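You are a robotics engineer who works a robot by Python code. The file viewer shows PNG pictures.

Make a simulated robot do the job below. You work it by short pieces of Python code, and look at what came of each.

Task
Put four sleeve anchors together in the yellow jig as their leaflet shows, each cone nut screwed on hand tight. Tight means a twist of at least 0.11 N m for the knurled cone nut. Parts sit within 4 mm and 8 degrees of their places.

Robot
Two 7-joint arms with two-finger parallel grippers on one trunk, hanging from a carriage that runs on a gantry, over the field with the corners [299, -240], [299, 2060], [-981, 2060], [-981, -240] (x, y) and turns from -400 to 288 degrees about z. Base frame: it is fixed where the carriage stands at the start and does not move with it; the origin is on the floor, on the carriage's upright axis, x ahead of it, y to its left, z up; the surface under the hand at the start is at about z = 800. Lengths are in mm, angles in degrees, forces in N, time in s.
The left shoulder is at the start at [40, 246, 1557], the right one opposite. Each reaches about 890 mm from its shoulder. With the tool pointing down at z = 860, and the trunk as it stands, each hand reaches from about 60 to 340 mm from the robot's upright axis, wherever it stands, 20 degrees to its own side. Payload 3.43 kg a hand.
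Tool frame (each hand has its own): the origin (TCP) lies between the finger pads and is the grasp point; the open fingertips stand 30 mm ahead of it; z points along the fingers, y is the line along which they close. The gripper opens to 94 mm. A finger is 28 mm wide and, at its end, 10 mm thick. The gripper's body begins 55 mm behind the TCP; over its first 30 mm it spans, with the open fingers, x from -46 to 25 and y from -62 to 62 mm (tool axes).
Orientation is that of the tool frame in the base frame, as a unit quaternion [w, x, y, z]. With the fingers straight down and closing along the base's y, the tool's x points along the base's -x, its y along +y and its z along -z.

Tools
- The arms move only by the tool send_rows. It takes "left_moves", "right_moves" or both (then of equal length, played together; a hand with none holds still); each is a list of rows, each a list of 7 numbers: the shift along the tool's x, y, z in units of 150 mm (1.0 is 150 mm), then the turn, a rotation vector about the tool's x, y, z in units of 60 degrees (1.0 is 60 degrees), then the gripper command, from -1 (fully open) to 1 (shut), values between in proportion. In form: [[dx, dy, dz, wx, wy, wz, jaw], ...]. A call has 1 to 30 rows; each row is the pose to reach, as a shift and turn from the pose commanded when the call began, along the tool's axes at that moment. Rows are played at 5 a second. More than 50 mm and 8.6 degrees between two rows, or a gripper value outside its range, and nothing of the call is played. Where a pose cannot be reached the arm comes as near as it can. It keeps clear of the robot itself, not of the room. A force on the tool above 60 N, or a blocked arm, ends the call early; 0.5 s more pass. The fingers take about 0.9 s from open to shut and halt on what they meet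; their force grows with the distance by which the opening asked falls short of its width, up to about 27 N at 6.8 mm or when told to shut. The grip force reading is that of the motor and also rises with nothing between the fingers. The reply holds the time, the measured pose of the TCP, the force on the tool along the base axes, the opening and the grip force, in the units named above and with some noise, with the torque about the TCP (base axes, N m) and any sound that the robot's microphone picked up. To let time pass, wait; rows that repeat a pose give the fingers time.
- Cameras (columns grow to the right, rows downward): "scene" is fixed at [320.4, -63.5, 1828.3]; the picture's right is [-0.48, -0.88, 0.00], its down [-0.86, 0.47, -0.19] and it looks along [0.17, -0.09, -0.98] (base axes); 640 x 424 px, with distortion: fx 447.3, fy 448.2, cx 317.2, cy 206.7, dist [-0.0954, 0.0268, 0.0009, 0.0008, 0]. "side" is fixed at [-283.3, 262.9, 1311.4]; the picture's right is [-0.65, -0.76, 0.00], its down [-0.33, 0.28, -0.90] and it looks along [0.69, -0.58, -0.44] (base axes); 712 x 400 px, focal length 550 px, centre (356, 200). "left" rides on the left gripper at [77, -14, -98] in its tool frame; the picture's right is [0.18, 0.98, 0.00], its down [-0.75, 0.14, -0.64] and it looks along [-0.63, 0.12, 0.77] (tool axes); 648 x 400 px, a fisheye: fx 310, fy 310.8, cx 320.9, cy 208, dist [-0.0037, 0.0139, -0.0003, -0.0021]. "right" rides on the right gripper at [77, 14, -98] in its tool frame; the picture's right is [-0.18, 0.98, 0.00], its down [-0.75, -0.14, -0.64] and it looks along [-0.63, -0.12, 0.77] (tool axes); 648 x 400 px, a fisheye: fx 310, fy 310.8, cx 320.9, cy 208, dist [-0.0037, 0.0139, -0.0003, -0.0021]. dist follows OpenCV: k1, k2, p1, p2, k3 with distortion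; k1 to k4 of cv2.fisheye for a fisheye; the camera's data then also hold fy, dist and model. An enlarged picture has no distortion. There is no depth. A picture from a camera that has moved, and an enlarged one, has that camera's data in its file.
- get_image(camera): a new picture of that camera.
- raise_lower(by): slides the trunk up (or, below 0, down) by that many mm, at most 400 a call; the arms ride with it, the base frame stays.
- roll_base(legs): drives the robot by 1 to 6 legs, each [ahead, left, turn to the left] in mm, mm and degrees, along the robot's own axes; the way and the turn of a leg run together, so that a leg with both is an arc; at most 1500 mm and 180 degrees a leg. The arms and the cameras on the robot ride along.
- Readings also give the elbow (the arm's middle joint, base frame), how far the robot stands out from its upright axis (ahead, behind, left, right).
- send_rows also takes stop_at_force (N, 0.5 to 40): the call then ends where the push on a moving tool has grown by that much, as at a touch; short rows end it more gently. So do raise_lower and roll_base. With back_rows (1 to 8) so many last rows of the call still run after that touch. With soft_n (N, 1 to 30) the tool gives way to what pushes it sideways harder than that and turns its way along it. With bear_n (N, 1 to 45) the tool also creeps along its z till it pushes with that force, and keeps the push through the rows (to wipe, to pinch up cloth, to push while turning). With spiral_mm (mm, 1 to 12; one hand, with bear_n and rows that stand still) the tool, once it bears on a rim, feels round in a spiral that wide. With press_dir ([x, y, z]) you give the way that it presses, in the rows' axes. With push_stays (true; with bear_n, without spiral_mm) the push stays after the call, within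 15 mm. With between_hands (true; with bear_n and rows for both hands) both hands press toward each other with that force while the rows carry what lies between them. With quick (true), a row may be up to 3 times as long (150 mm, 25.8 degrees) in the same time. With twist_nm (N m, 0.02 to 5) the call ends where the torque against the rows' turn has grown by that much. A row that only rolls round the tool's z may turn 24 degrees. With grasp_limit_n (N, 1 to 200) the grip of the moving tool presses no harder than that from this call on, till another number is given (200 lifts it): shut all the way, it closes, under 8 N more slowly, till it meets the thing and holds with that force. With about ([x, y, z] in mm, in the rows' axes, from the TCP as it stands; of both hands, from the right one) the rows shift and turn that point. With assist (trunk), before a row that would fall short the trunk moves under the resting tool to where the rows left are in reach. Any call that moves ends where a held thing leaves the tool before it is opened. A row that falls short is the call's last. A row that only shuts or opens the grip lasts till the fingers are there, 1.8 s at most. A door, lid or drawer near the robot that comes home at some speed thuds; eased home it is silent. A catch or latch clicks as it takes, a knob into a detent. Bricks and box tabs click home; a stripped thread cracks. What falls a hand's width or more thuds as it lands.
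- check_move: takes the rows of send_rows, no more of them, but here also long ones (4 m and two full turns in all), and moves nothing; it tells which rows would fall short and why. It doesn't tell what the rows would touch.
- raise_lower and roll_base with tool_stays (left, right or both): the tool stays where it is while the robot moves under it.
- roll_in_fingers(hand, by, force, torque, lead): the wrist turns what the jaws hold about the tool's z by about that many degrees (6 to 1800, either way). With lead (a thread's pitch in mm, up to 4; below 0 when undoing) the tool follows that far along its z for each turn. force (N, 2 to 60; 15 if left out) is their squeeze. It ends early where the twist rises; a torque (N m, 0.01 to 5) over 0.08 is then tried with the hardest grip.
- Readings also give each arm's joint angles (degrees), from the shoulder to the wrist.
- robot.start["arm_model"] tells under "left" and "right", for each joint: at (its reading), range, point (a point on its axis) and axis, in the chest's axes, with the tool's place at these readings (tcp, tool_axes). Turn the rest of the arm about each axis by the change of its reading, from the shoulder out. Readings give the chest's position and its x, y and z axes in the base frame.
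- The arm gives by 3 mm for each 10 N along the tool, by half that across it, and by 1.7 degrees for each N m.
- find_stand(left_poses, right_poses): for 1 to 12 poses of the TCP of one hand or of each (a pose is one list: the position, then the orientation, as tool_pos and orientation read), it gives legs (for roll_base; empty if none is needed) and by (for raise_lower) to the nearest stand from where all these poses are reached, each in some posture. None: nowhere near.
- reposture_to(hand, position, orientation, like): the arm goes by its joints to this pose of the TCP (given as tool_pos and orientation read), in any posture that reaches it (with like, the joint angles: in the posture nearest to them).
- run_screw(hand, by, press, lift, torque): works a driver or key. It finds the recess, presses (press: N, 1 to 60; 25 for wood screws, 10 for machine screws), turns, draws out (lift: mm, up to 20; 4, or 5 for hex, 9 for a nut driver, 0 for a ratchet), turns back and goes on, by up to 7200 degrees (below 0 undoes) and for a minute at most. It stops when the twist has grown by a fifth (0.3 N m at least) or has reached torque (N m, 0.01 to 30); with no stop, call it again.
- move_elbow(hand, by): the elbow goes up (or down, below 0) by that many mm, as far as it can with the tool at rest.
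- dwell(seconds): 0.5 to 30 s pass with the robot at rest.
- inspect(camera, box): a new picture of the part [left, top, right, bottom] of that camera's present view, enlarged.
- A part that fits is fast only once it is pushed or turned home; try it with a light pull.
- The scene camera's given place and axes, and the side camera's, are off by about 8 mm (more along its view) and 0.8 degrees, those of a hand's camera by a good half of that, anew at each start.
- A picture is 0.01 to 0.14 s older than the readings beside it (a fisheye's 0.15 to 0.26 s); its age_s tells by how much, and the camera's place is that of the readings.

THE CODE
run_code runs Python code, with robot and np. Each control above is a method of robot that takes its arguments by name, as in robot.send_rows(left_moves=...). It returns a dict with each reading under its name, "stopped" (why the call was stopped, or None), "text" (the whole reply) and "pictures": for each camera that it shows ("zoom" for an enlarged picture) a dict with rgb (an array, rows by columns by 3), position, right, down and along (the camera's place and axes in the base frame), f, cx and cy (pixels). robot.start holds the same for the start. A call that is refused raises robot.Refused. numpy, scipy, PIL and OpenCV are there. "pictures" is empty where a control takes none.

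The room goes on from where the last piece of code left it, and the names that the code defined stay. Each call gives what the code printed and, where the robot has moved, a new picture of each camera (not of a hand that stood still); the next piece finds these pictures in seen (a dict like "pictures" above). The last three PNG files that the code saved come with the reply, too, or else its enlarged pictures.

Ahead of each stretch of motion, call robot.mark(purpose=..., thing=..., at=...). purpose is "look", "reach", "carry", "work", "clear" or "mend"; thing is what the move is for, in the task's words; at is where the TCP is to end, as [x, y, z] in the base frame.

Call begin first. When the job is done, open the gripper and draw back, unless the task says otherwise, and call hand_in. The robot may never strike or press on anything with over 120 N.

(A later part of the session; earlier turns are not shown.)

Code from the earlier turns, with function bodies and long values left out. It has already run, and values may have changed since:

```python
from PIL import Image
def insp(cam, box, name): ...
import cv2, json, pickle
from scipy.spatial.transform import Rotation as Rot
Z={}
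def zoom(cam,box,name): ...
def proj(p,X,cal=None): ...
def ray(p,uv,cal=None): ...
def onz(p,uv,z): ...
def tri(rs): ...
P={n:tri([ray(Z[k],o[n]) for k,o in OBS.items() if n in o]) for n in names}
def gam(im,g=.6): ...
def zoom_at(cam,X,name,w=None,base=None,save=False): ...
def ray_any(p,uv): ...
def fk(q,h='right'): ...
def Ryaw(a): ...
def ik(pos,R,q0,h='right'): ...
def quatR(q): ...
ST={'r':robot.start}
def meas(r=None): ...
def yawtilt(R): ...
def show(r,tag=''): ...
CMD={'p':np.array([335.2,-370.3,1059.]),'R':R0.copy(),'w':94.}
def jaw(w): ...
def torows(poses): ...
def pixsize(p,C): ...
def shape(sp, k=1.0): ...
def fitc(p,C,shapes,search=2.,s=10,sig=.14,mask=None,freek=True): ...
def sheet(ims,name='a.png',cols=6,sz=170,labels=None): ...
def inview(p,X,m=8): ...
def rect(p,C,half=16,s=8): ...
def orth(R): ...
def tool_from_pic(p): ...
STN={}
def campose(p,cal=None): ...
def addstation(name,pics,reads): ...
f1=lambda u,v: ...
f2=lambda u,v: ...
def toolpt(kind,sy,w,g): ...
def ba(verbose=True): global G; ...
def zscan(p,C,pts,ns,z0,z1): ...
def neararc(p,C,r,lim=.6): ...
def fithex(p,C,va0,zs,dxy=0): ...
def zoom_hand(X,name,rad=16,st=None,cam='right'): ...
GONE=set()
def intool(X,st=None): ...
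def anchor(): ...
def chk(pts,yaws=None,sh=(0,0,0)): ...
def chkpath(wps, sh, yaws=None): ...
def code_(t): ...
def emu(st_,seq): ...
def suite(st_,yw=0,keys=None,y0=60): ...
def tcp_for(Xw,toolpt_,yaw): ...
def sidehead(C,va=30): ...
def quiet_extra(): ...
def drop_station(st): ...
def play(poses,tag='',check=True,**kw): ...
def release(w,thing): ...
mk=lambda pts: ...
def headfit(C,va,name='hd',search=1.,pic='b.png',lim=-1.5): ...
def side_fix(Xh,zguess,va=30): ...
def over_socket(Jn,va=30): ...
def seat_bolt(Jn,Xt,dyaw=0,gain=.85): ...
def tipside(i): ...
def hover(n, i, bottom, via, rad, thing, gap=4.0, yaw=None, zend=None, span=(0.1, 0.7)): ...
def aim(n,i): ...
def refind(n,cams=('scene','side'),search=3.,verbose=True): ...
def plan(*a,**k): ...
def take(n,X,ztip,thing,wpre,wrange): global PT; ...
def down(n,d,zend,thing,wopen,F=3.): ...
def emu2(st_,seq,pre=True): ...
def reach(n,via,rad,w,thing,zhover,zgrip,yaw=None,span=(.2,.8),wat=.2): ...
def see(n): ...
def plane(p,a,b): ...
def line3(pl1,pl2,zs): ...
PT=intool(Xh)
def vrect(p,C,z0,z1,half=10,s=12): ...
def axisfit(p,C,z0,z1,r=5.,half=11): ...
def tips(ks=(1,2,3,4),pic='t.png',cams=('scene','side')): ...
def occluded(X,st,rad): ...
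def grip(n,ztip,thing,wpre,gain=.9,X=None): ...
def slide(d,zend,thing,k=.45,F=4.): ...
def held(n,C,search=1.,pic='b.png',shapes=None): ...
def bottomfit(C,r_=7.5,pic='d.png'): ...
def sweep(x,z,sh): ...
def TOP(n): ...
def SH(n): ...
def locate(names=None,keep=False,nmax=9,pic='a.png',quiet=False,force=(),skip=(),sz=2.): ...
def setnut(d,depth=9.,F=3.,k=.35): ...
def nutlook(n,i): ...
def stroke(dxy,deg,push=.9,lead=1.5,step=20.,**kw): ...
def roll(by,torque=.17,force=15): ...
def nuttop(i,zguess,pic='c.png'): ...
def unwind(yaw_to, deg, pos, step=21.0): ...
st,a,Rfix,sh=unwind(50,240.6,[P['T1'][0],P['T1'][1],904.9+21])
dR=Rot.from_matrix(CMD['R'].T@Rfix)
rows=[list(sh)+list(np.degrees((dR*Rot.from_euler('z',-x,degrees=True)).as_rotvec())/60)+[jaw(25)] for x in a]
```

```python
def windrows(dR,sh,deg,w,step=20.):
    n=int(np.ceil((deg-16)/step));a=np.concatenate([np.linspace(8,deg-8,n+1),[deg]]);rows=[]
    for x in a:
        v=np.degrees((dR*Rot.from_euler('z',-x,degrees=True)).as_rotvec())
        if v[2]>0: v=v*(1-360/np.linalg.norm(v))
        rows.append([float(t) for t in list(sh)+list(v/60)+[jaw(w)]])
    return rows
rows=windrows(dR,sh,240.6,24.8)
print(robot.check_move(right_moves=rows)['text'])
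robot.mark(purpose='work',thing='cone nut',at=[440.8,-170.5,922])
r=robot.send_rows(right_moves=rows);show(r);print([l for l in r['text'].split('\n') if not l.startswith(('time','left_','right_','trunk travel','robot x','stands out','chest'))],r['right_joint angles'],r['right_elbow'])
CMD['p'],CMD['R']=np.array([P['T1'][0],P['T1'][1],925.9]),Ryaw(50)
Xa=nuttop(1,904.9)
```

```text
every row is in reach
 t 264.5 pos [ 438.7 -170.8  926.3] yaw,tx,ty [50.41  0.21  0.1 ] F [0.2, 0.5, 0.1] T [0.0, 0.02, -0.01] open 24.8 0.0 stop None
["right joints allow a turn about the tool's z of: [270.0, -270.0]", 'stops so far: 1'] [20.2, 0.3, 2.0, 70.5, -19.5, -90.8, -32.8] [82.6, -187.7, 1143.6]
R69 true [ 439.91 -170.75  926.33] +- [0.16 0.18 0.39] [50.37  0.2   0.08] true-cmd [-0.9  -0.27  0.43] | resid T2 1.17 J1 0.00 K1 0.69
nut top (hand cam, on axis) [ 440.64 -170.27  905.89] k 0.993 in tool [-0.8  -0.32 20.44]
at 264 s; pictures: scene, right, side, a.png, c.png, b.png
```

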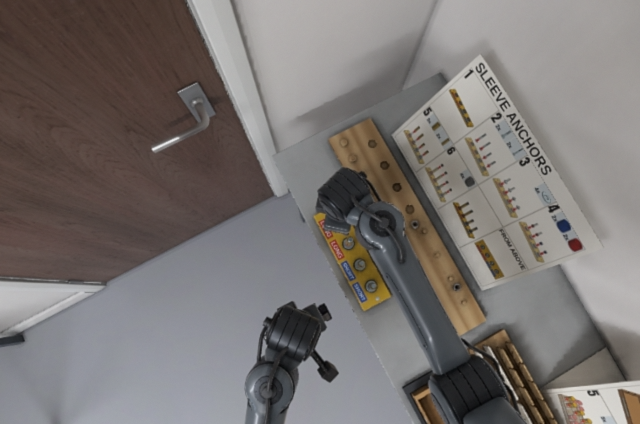

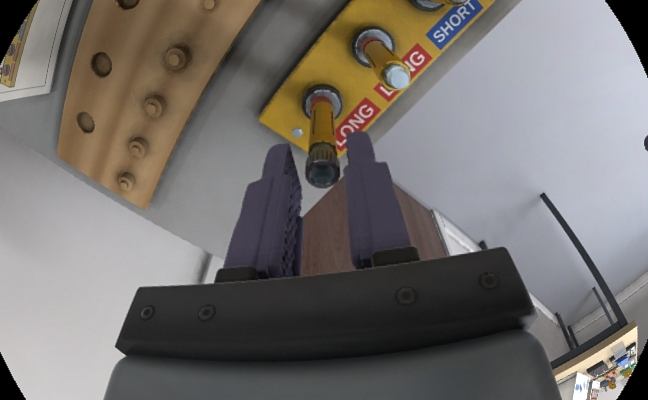

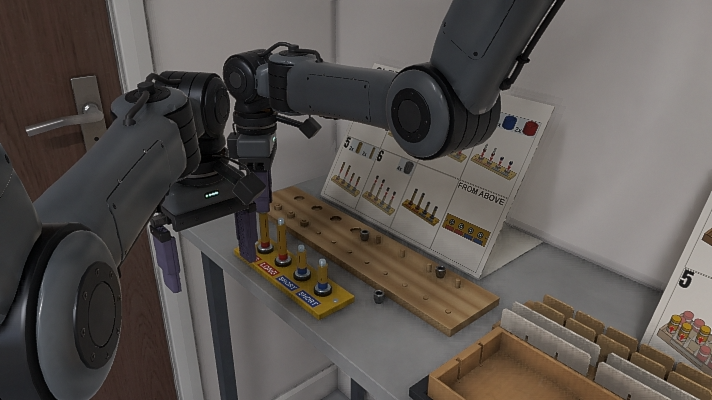

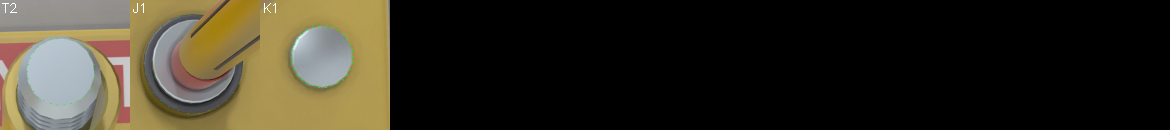

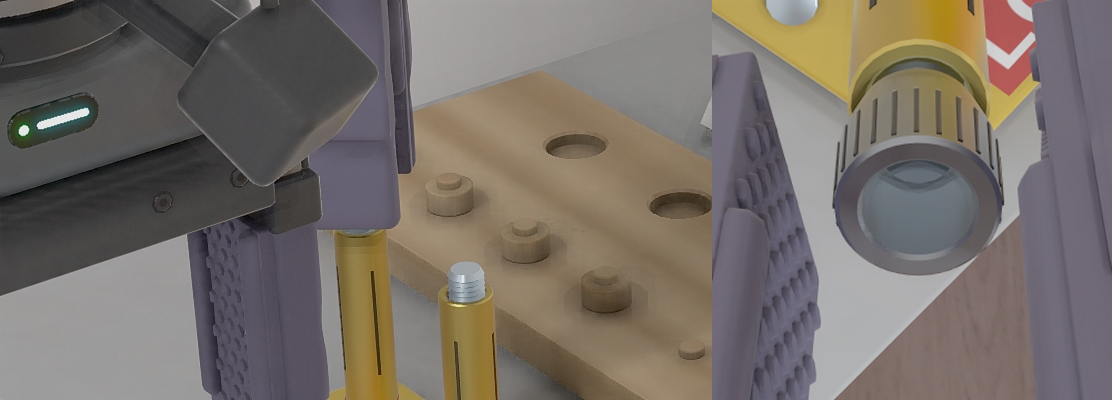

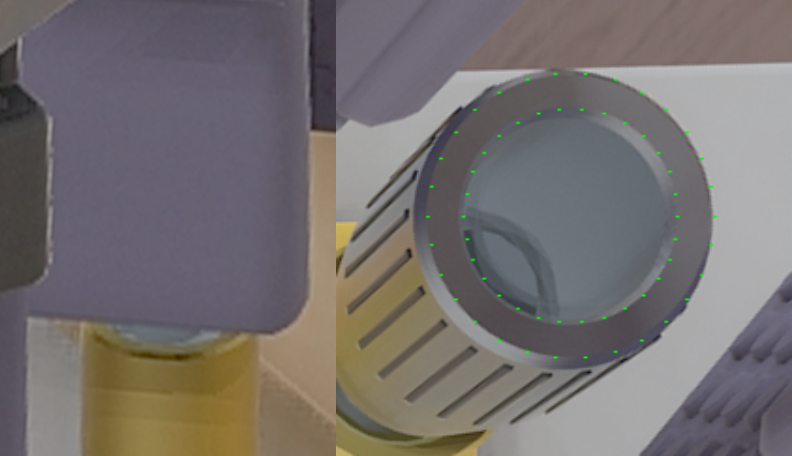

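```python
r=roll(1560);print(r['text'][-700:]);Xa=nuttop(1,901)
```

```text
t 327.2 pos [ 439.4 -171.   922.2] yaw,tx,ty [-30.63   0.45   0.35] F [-0.2, -0.3, -0.5] T [0.0, -0.01, -0.02] open 23.3 0.0 stop the twist at the wrist rose to the torque asked for
['stops so far: 1', 'fingers rolled: 860.0', 'strokes: 9', 'stopped: the twist at the wrist rose to the torque asked for'] [20.5, 0.3, 2.3, 69.2, -20.4, -90.2, 48.8]
39.1, 1127.4]
right_tool_pos: [439.4, -171.0, 922.2]
right_orientation: [-0.004, 0.264, 0.964, 0.003]
right_ft_force: [-0.2, -0.3, -0.5]
right_mean force: [0.06, -0.04, -0.01]
right_wrist_torque: [0.0, -0.01, -0.02]
right_opening: 23.3
right_gripper_force: 0.0
right_joint angles: [20.5, 0.3, 2.3, 69.2, -20.4, -90.2, 48.8]
right_elbow: [87.0, -185.0, 1146.2]
trunk travel left (down, up): [-604.0, 177.0]
robot x, y, heading: [-101.7, 66.0, -0.0]
stands out: [594.0, 94.0, 312.0, 308.0]
chest position: [-104.4, 62.5, 1451.5]
chest axes: [[1.0, 0.0, 0.0], [0.0, 1.0, 0.0], [0.0, 0.0, 1.0]]
stops so far: 1
fingers rolled: 860.0
strokes: 9
stopped: the twist at the wrist rose to the torque asked for
R70 true [ 440.2  -170.27  921.69] +- [0.12 0.14 0.2 ] [-30.64   0.5    0.38] true-cmd [ 0.8   0.73 -0.51] | resid T2 0.10 J1 0.06 N2 0.06 p1 0.03 p2 0.08 p3 0.01 p4 0.05
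nut top (hand cam, on axis) [ 441.09 -170.16  902.21] k 0.999 in tool [-0.9   0.46 19.47]
at 327 s; pictures: scene, right, side, a.png, c.png, b.png
```

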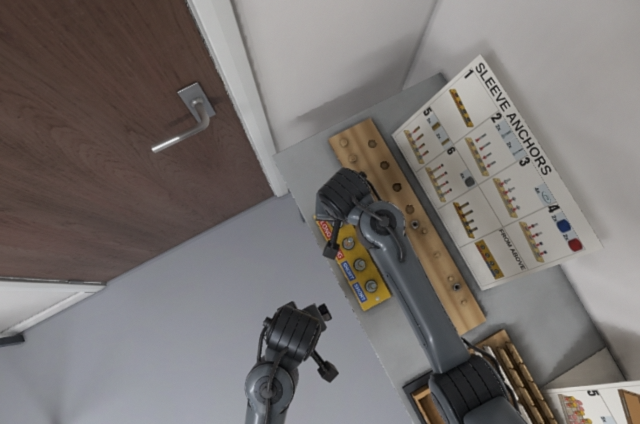

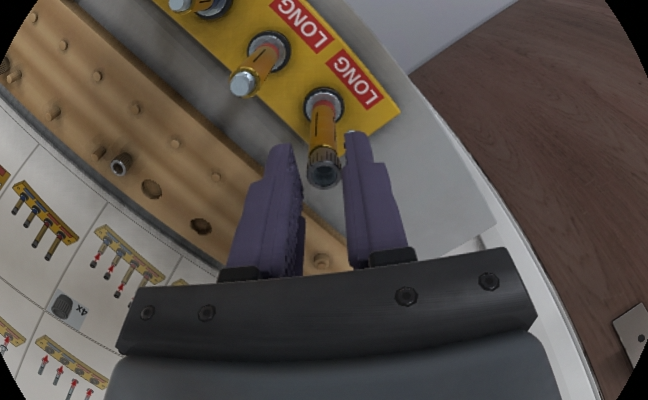

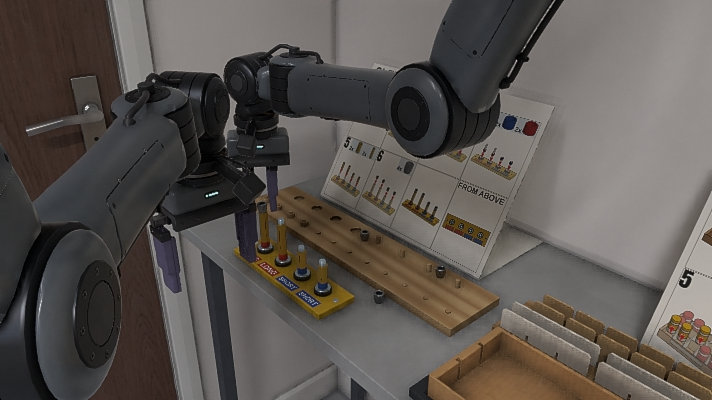

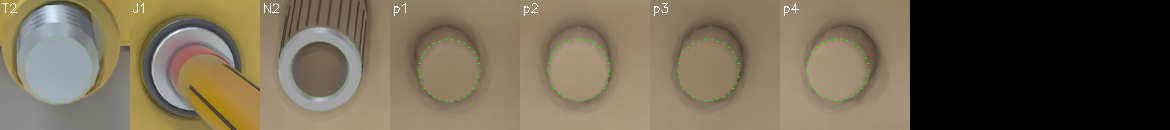

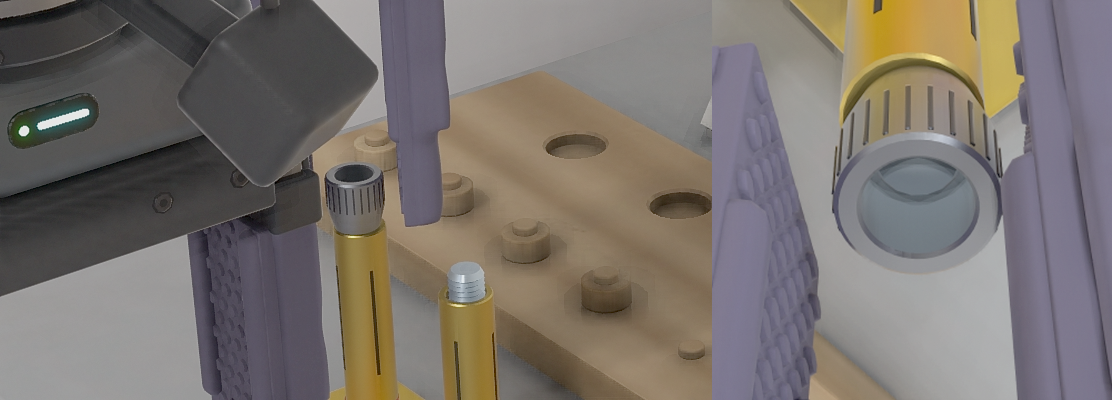

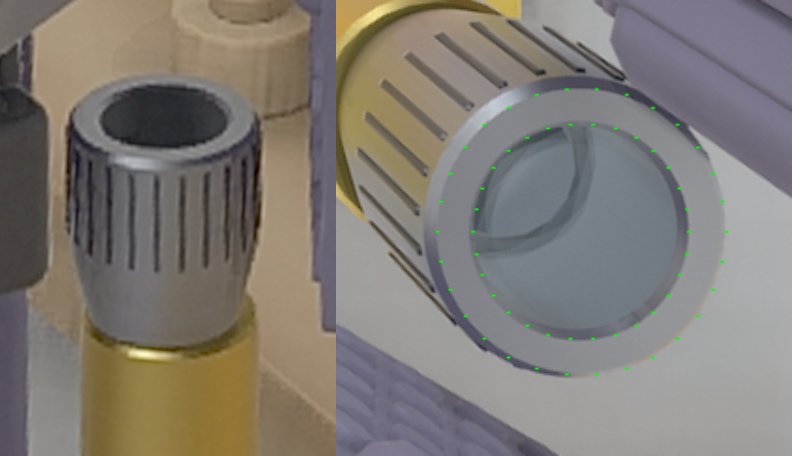

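```python
GONE.update(['T1']);P['Q1']=np.array([440.9,-170.4,902.3]);GONE.add('Q1')
print('dowels',tri([ray(Z['d2'],(504,230)),ray(Z['s2'],(567,235))]),tri([ray(Z['d3'],(450,184)),ray(Z['s3'],(415,92))]),tri([ray(Z['d3'],(586,258)),ray(Z['s3'],(468,187))]))
refind('N2');refind('N3');refind('N4');print(P['N2'],P['N3'],P['N4'])
st=ST['st'];CMD['p']=STN[st][0].copy();CMD['R']=STN[st][1].copy();CMD['w']=23.3
B=P['N2'];p0=CMD['p']
ps=plan([[p0[0],p0[1],948],[B[0],B[1],915],[B[0],B[1],863]],yaw=36,w=27,rad=[10,30],span=(.12,.75),wspan=(.2,.8))
print(len(ps),robot.check_move(right_moves=torows(ps))['text'])
```

```text
dowels [ 330.4  -335.06  826.52] [ 210.91 -334.87  825.96] [ 151.03 -334.23  826.48]
refind N2 [array([0.02, 0.04]), array([0.01, 0.04])]
refind N3 [array([ 0.09, -0.08]), array([ 0.06, -0.05])]
refind N4 [array([-2.53,  1.81]), array([-0.03, -0.  ])]
[ 354.36 -323.75  828.74] [ 187.58 -337.03  828.75] [ 216.32 -229.29  814.91]
21 every row is in reach
at 327 s; pictures: scene, side, 1497_zoom.png, 1498_zoom.png, 1499_zoom.png
```

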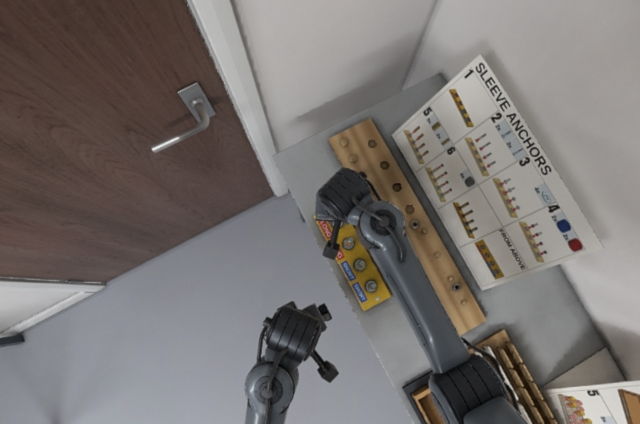

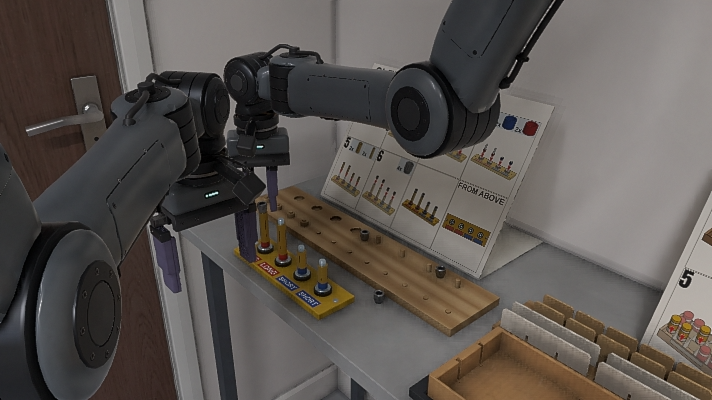

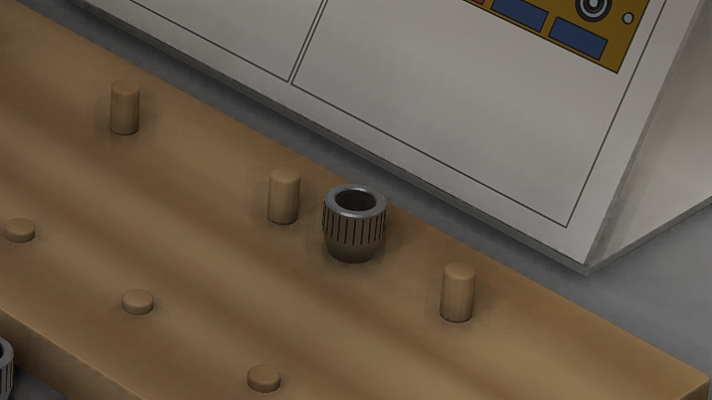

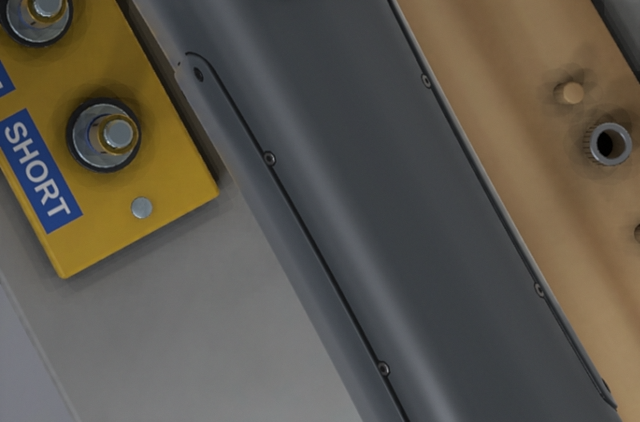

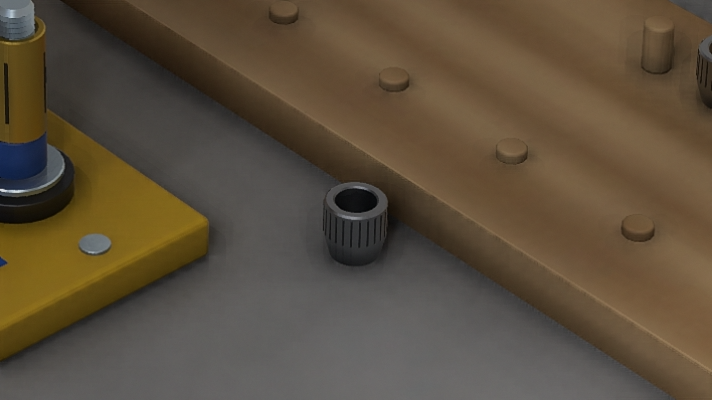

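```python
robot.mark(purpose='reach',thing='cone nut',at=[B[0],B[1],850])
r=play(ps);print(r['right_joint angles']);X,kk=see('N2')
for i in (2,3,4):
    Xs=tipside(i);print(i,Xs-P['T%d'%i])
q=zoom_at('side',P['J1']+[0,0,50],'x');Image.fromarray(gam(q['rgb'])).save('c.png')
```

```text
t 331.5 pos [ 354.8 -325.7  864.5] yaw,tx,ty [35.89 -0.14  0.07] F [0.0, 0.3, -0.3] T [-0.03, 0.01, -0.02] open 27.1 0.0 stop None
   !! ['stops so far: 1']
[11.4, 12.8, 16.3, 68.1, -50.8, -78.8, -4.3]
R71 true [ 354.56 -324.53  863.71] +- [0.13 0.16 0.18] [35.9  -0.12  0.16] true-cmd [ 0.2  -0.79  0.71] | resid p3 0.04 p4 0.13 T3 0.11 p1 0.43 T4 0.08 K2 0.17
N2 seen [ 354.77 -323.7   828.74] k 0.990 vs map [0.41 0.04] in tool [-0.78  0.55 34.97]
2 [-0.02  0.    0.  ]
3 [ 0.01 -0.01  0.  ]
4 [-0.  0.  0.]
at 332 s; pictures: scene, right, side, a.png, b.png, c.png
```

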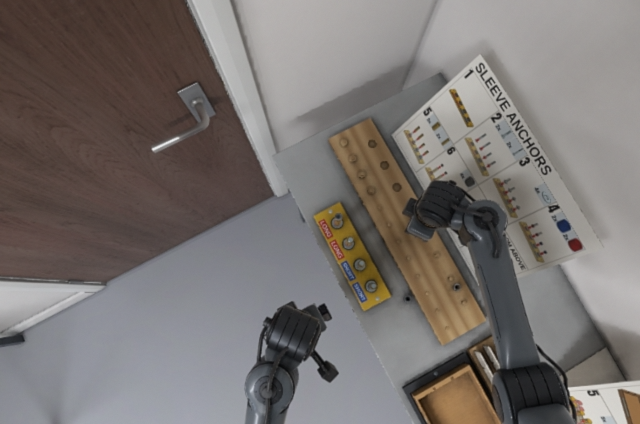

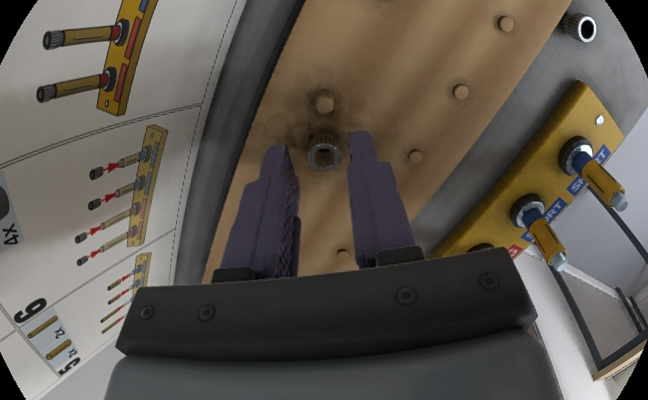

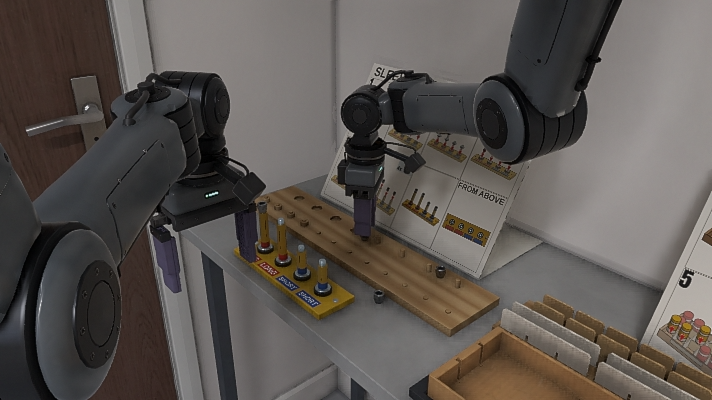

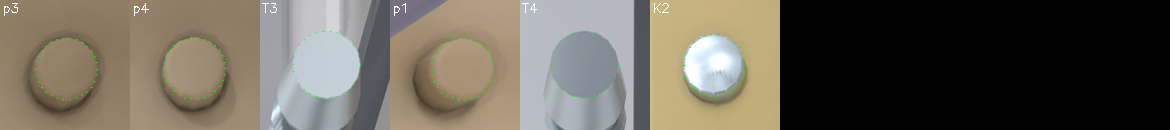

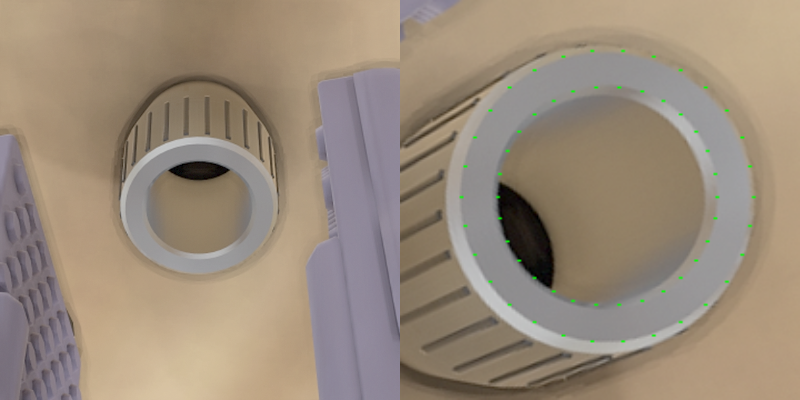

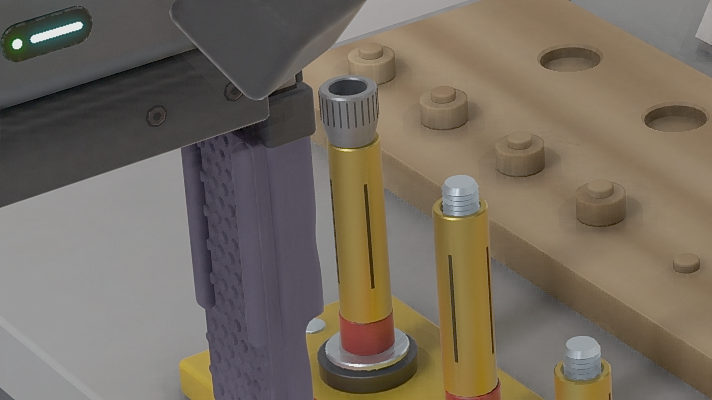

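```python
p_,R_=STN[ST['st']]
X=X-R_@np.array([-.1,-.25,0])
p0=take('N2',X,819.7,'cone nut',21,(13.5,16.5))
d=hover('N2',2,PT[2]+15,[[p0[0],p0[1],905],[378,-212,947],[None,None,947]],[25,20,8],'cone nut',zend=928,yaw=65,gap=3.5)
print(ST['r']['right_joint angles'],[l for l in ST['r']['text'].split('\n') if 'allow' in l])
```

```text
t 333.2 pos [ 352.2 -322.9  850.7] yaw,tx,ty [35.89 -0.14  0.07] F [-0.4, -0.1, 0.4] T [0.03, -0.01, -0.04] open 14.3 26.8 stop None
   !! ['stops so far: 1']
R72 true [ 354.68 -323.84  850.78] +- [0.14 0.19 0.18] [35.9  -0.15  0.15] true-cmd [ 0.33 -0.98  1.68] | resid p3 0.06 p4 0.09 T3 0.10 K2 0.10
held [ 355.37 -323.86  828.74] 0.9990434646222073 [-0.63 -0.4  22.04]
 t 336.4 pos [ 385.9 -169.9  933.6] yaw,tx,ty [64.78  0.07  0.32] F [0.1, 0.0, 0.3] T [-0.02, 0.01, -0.02] open 14.2 27.1 stop None
   !! ['stops so far: 1']
R73 true [ 385.83 -170.26  933.1 ] +- [0.14 0.14 0.2 ] [64.8  -0.01  0.4 ] true-cmd [-0.43  0.63 -1.57] | resid T3 0.16 T4 0.03 K1 0.01 p1 0.04 K2 0.11
held top [ 386.26 -169.83  911.05] k 0.999 in tool [-0.64 -0.34 22.04] was [-0.63 -0.4  22.04] to tip [  0.63  -0.66 -16.92]
[15.8, -2.2, 12.3, 77.6, -61.6, -96.3, -14.5] ["right joints allow a turn about the tool's z of: [300.0, -170.0]"]
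at 336 s; pictures: scene, right, side, a.png, b.png, c.png
```

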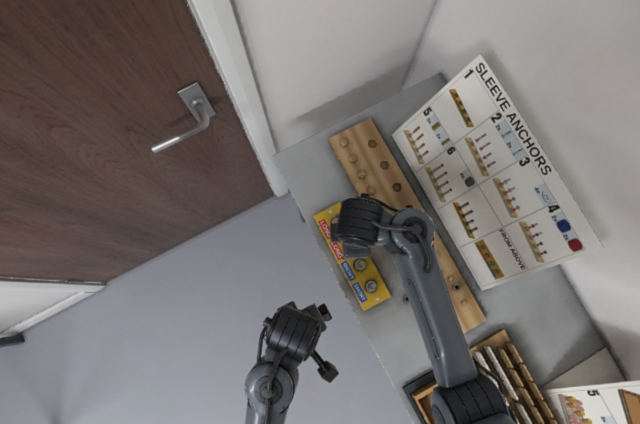

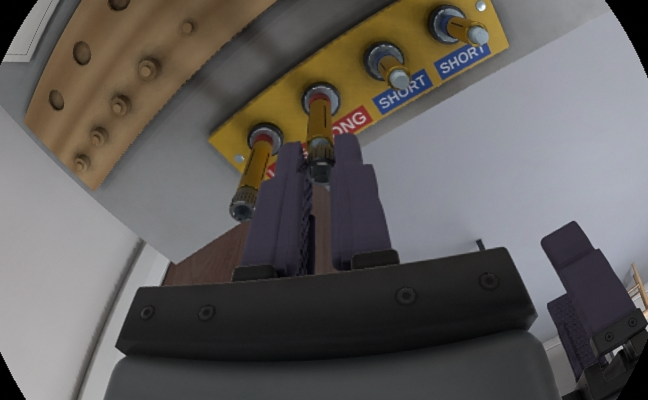

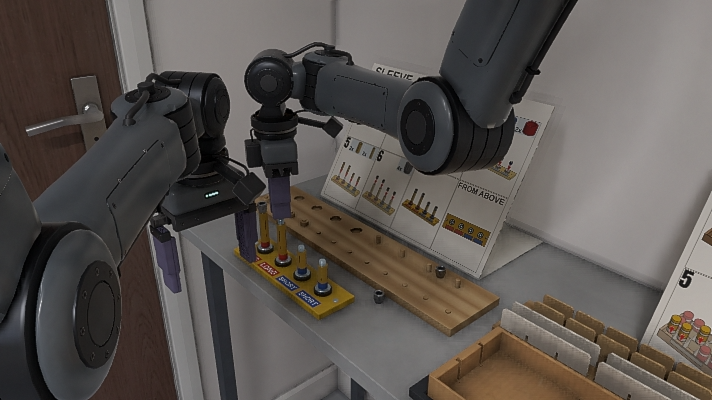

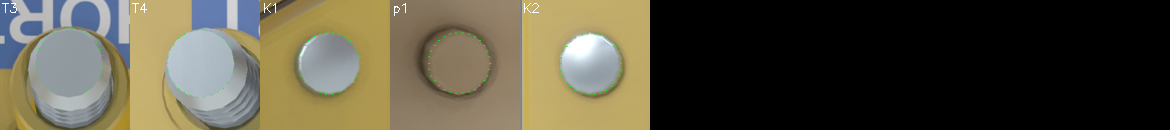

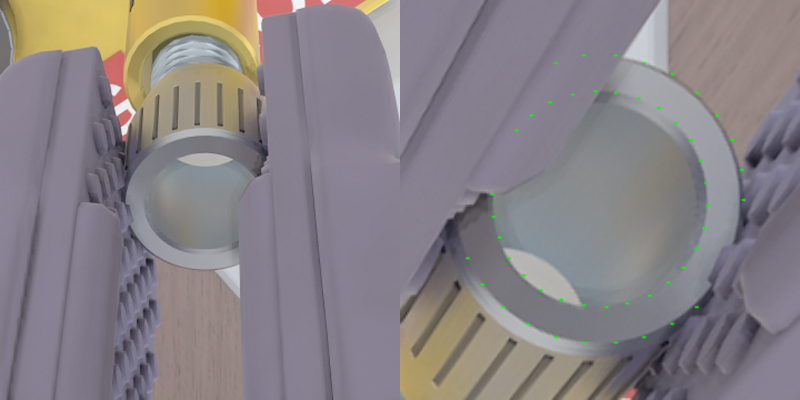

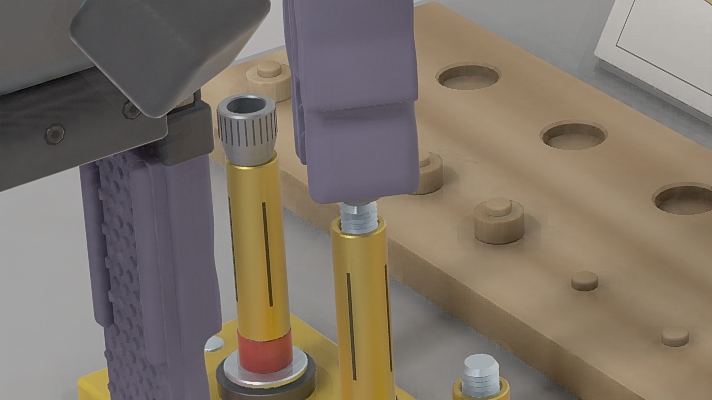

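```python
def setnut(d,depth=9.,F=3.,k=.35):
    e=STN[ST['st']][0]-CMD['p'];p0=CMD['p']+[d[0]+k*e[0],d[1]+k*e[1],0]
    robot.mark(purpose='carry',thing='cone nut',at=list(p0-[0,0,5]))
    return play([(p0-[0,0,z],CMD['R'],0.) for z in np.arange(.5,depth,1.1)],stop_at_force=F)
r=setnut(d,7.5);X=nutlook('N2',2)
```

```text
t 338.3 pos [ 385.9 -169.8  929.4] yaw,tx,ty [64.84 -0.05  0.51] F [0.1, 0.6, 0.7] T [0.0, 0.0, -0.03] open 14.2 26.8 stop stopped in row 7 (right hand): the force on the tool changed by as much as was asked; the commanded pose now lies on the row's line, as far along as the tool got
   !! ['stops so far: 1', "stopped in row 7 (right hand): the force on the tool changed by as much as was asked; the commanded pose now lies on the row's line, as far along as the tool got"]
R74 true [ 386.98 -170.52  929.13] +- [0.14 0.14 0.19] [64.85 -0.08  0.45] true-cmd [ 1.08 -0.72 -0.27] | resid T3 0.18 T4 0.05 K1 0.13 p1 0.04 K2 0.10
nut top [ 387.39 -170.12  907.08] k 0.998 in tool [-0.64 -0.35 22.04] bottom below tip 2.05 off axis [0.5  0.37]
at 338 s; pictures: scene, right, side, b.png, c.png
```

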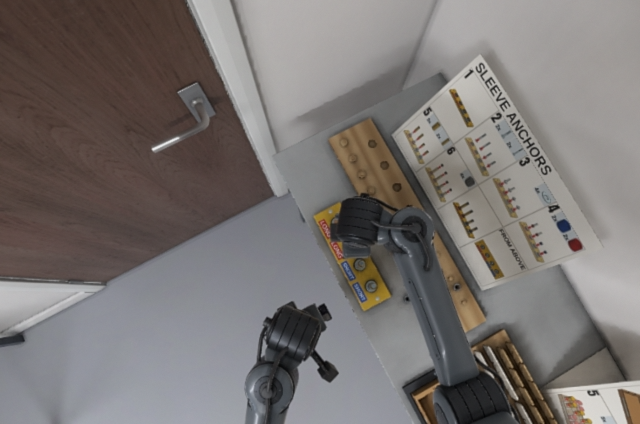

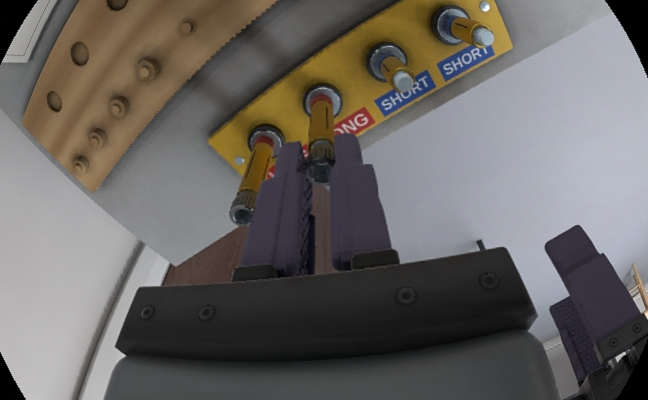

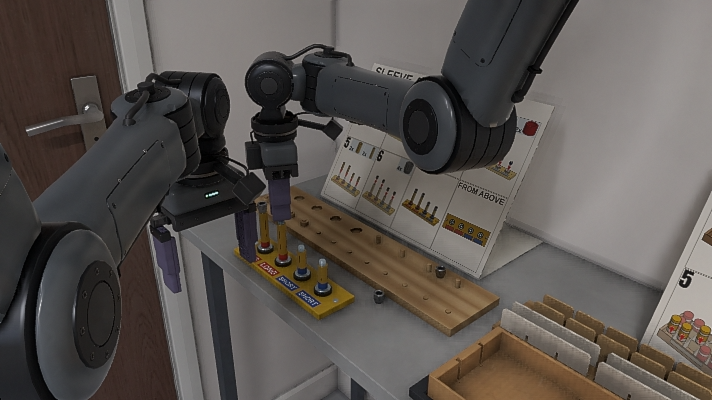

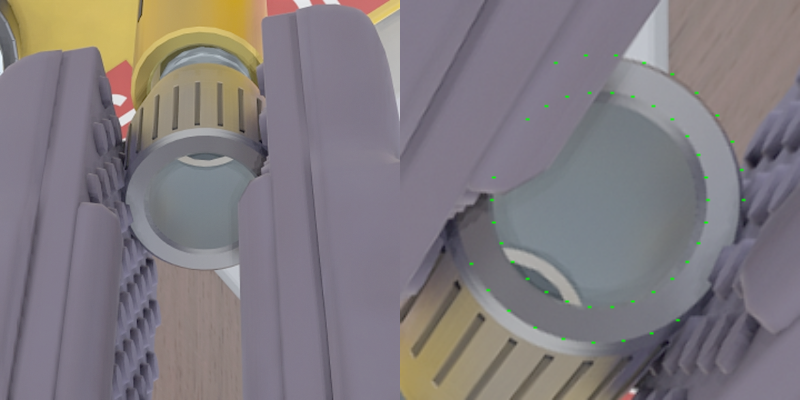

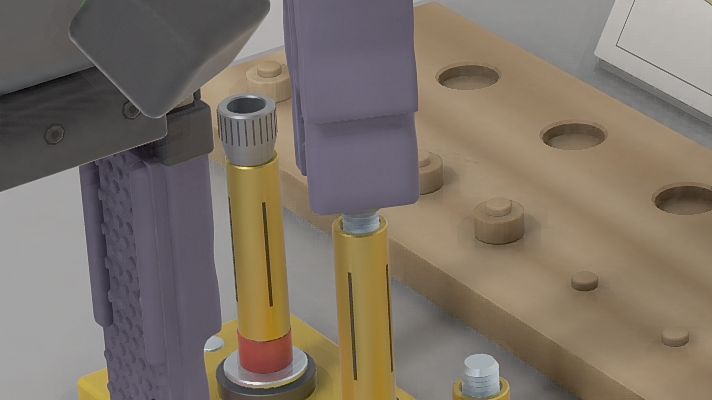

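```python
robot.mark(purpose='work',thing='cone nut',at=[386.9,-170.5,924])
GONE.add('T2')
r=roll(1800);Xa=nuttop(2,902.3)
```

```text
t 405.5 pos [ 385.1 -169.5  923.2] yaw,tx,ty [143.64   0.15  -0.65] F [0.2, 0.7, 0.0] T [-0.01, -0.03, 0.03] open 23.1 0.0 stop None
['stops so far: 1', 'fingers rolled: 1360.0', 'strokes: 8'] [20.7, -6.0, -7.7, 69.1, 84.2, -87.1, 141.5]
R75 true [ 386.94 -170.78  923.24] +- [0.11 0.11 0.14] [143.72   0.1   -0.72] true-cmd [ 1.84 -1.28  0.04] | resid J1 0.05 T4 0.06 N4 0.07 K1 0.07 p2 0.13 p3 0.07 N3 0.05 p4 0.06 K2 0.21
nut top (hand cam, on axis) [ 387.07 -170.34  903.31] k 0.995 in tool [-0.34 -0.26 19.93]
at 406 s; pictures: scene, right, side, a.png, c.png, b.png
```

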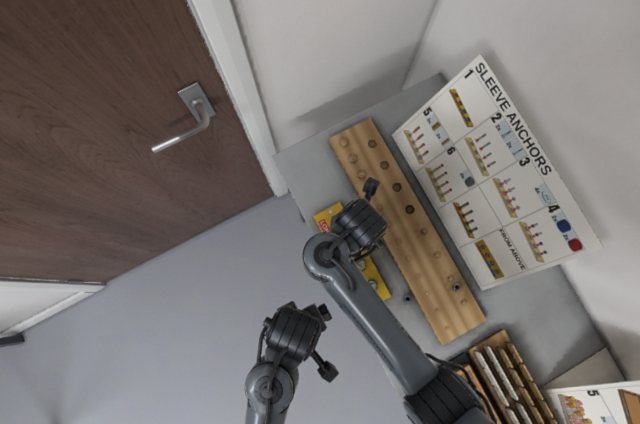

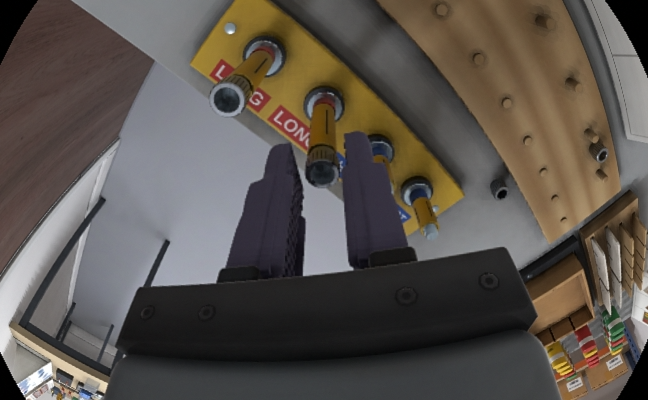

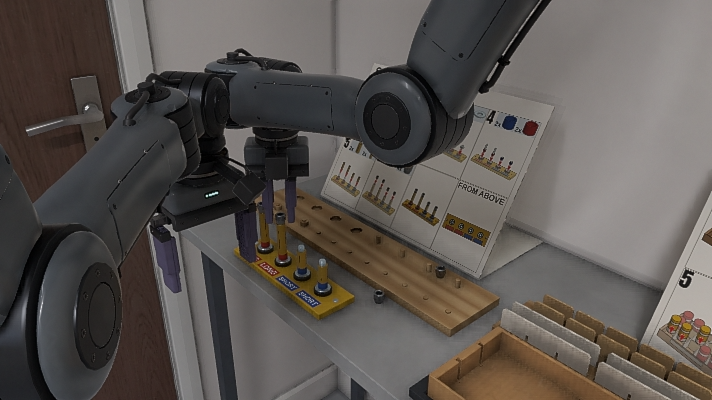

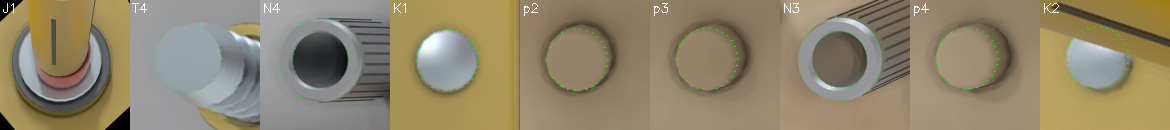

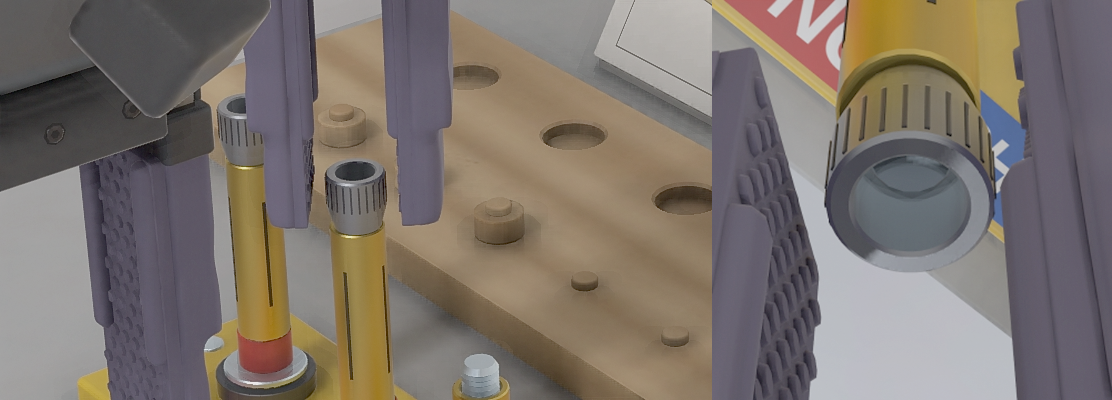

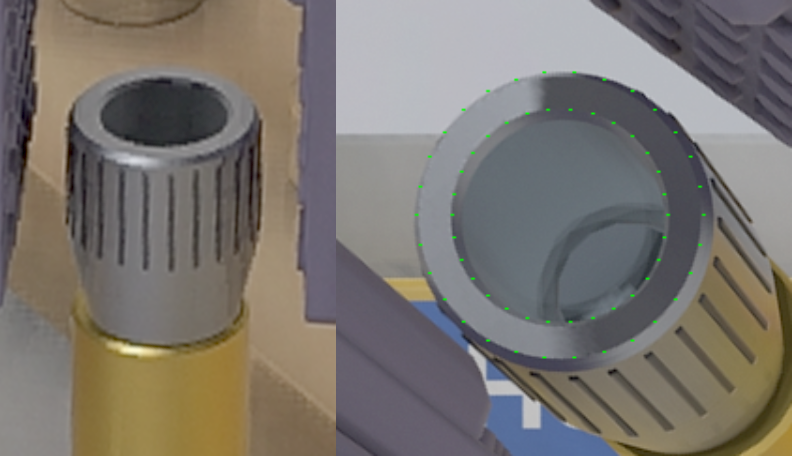

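```python
def windback(i,ztop,deg,w=None):
    st=ST['st'];p,R=STN[st];yw=yawtilt(R)[0];yaw_to=yw+deg
    pos=np.array([P['T%d'%i][0],P['T%d'%i][1],ztop+20.5])
    dR=Rot.from_matrix(R.T@Ryaw(yw));sh=R.T@(pos-p)/150
    rows=windrows(dR,sh,deg,w or ST['r']['right_opening'])
    t=robot.check_move(right_moves=rows)['text'];assert 'short' not in t,t
    r=robot.send_rows(right_moves=rows);show(r);print([l for l in r['text'].split('\n') if 'allow' in l or 'reach' in l],r['right_joint angles'],r['right_elbow'])
    CMD['p'],CMD['R']=pos,Ryaw(yaw_to);return r
r=windback(2,902.7,240,w=27)
assert not r['stopped'] and np.abs(meas()[0][:2]-P['T2'][:2]).max()<2.8
r=roll(480);Xa=nuttop(2,902.3)
```

```text
t 408.7 pos [ 386.2 -170.5  924.1] yaw,tx,ty [24.13 -0.25  0.06] F [-0.7, -0.1, 0.4] T [0.04, -0.03, 0.02] open 27.2 0.1 stop None
["right joints allow a turn about the tool's z of: [270.0, -220.0]"] [11.2, -0.8, 4.8, 82.1, -29.8, -93.8, 1.1] [30.8, -180.2, 1126.2]
 t 438.7 pos [ 387.5 -170.2  923.5] yaw,tx,ty [-178.51    0.34    0.  ] F [-0.3, 0.0, -0.3] T [-0.01, 0.01, 0.0] open 25.0 0.1 stop the twist at the wrist rose to the torque asked for
['stops so far: 1', 'fingers rolled: 378.0', 'strokes: 4', 'stopped: the twist at the wrist rose to the torque asked for'] [18.1, -2.4, -11.9, 72.5, 72.2, -91.9, 118.3]
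R76 true [ 386.98 -170.46  922.81] +- [0.13 0.12 0.19] [-178.46    0.32   -0.01] true-cmd [-0.52 -0.26 -0.69] | resid T3 0.12 J1 0.06 p2 0.04 p1 0.10 p3 0.03 p4 0.09 K2 1.94
nut top (hand cam, on axis) [ 386.96 -170.1   902.87] k 0.992 in tool [-0.02 -0.25 19.94]
at 439 s; pictures: scene, right, side, a.png, c.png, b.png
```

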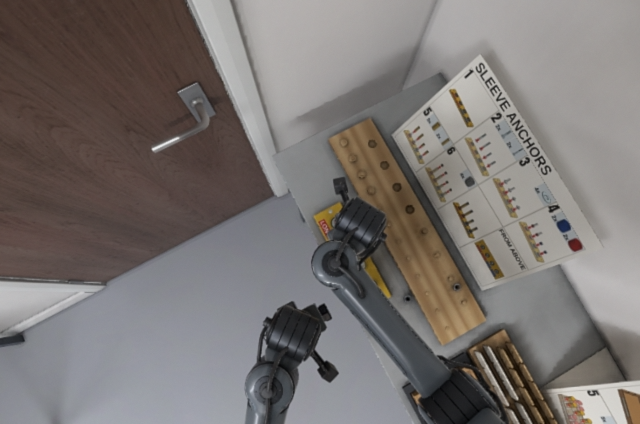

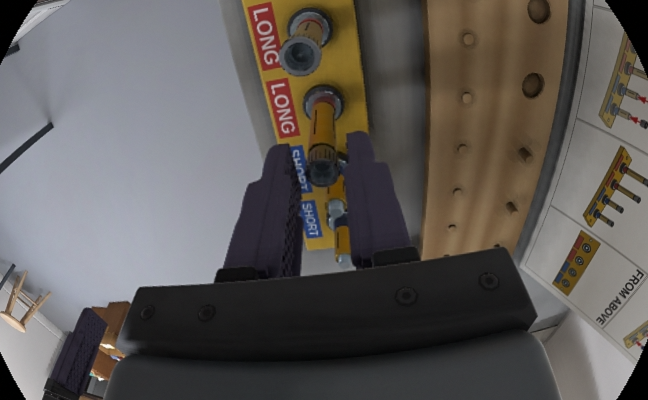

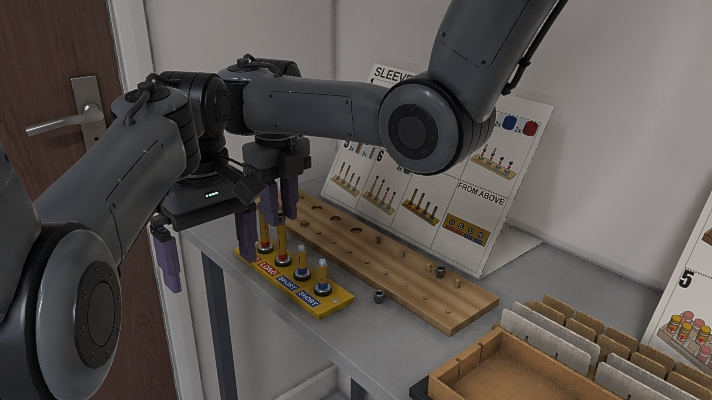

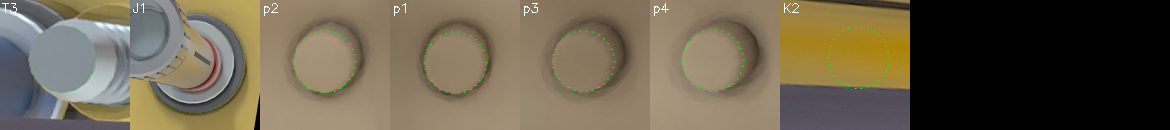

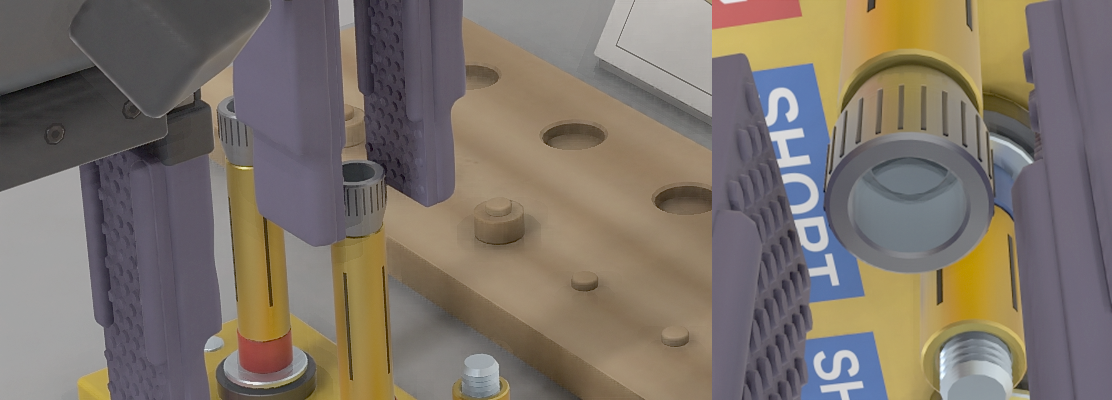

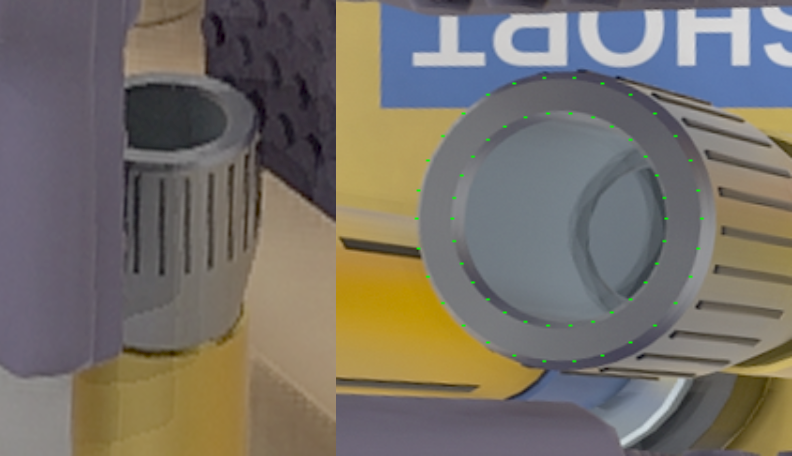

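```python
def travel(wps,rad,yaw_from,yaw_to,w,span,wat=.2,v=34):
    # path with a long roll of the wrist on the way; starts from the hand's measured pose
    st=ST['st'];p,R=STN[st];CMD['p'],CMD['R']=p.copy(),R.copy()
    ps=plan(wps,rad=rad,v=v);Pp=np.array([p]+[a[0] for a in ps]);s_=np.cumsum(np.linalg.norm(np.diff(Pp,axis=0),axis=1));s_/=s_[-1]
    idx=np.arange(1,len(ps)+1);i0=np.argmax(s_>span[0]);i1=np.argmax(s_>span[1])
    f=np.clip((idx-i0)/(i1-i0+1),0,1);f=.5*f+.5*f*f*(3-2*f)
    dR=Rot.from_matrix(R.T@Ryaw(yaw_from));rows=[]
    for (q,_,_),ff,ss in zip(ps,f,s_):
        x=(yaw_to-yaw_from)*ff;vv=np.degrees((dR*Rot.from_euler('z',-x,degrees=True)).as_rotvec())
        if abs(x)>90 and vv[2]*x>0: vv=vv*(1-360/np.linalg.norm(vv))
        rows.append([float(t) for t in list(R.T@(q-p)/150)+list(vv/60)+[jaw(w if ss>wat else ST['r']['right_opening'])]])
    print('rows',len(rows),'max roll/row',np.abs(np.diff([0]+[a[5]*60 for a in rows])).max())
    t=robot.check_move(right_moves=rows)['text'];assert 'short' not in t,t
    r=robot.send_rows(right_moves=rows);show(r);print([l for l in r['text'].split('\n') if 'allow' in l or 'reach' in l],r['right_joint angles'],r['right_elbow'])
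    CMD['p'],CMD['R'],CMD['w']=ps[-1][0],Ryaw(yaw_to),w;return r
B=P['N3'];p0=STN[ST['st']][0]
robot.mark(purpose='reach',thing='cone nut',at=[B[0],B[1],850])
r=travel([[p0[0],p0[1],948],[B[0],B[1],915],[B[0],B[1],863]],[10,30],-178.46,8,28,(.08,.9),v=28)
X,kk=see('N3')
q=zoom_at('side',P['J2']+[0,0,50],'x');Image.fromarray(gam(q['rgb'])).save('c.png')
```

```text
rows 19 max roll/row 23.12096519403005
Traceback (most recent call last):
  File "code108", line 19, in <module>
    r=travel([[p0[0],p0[1],948],[B[0],B[1],915],[B[0],B[1],863]],[10,30],-178.46,8,28,(.08,.9),v=28)
  File "code108", line 15, in travel
    r=robot.send_rows(right_moves=rows);show(r);print([l for l in r['text'].split('\n') if 'allow' in l or 'reach' in l],r['right_joint angles'],r['right_elbow'])
Refused: row 3 steps farther than a row can; nothing moved
at 439 s; pictures: scene, side
```

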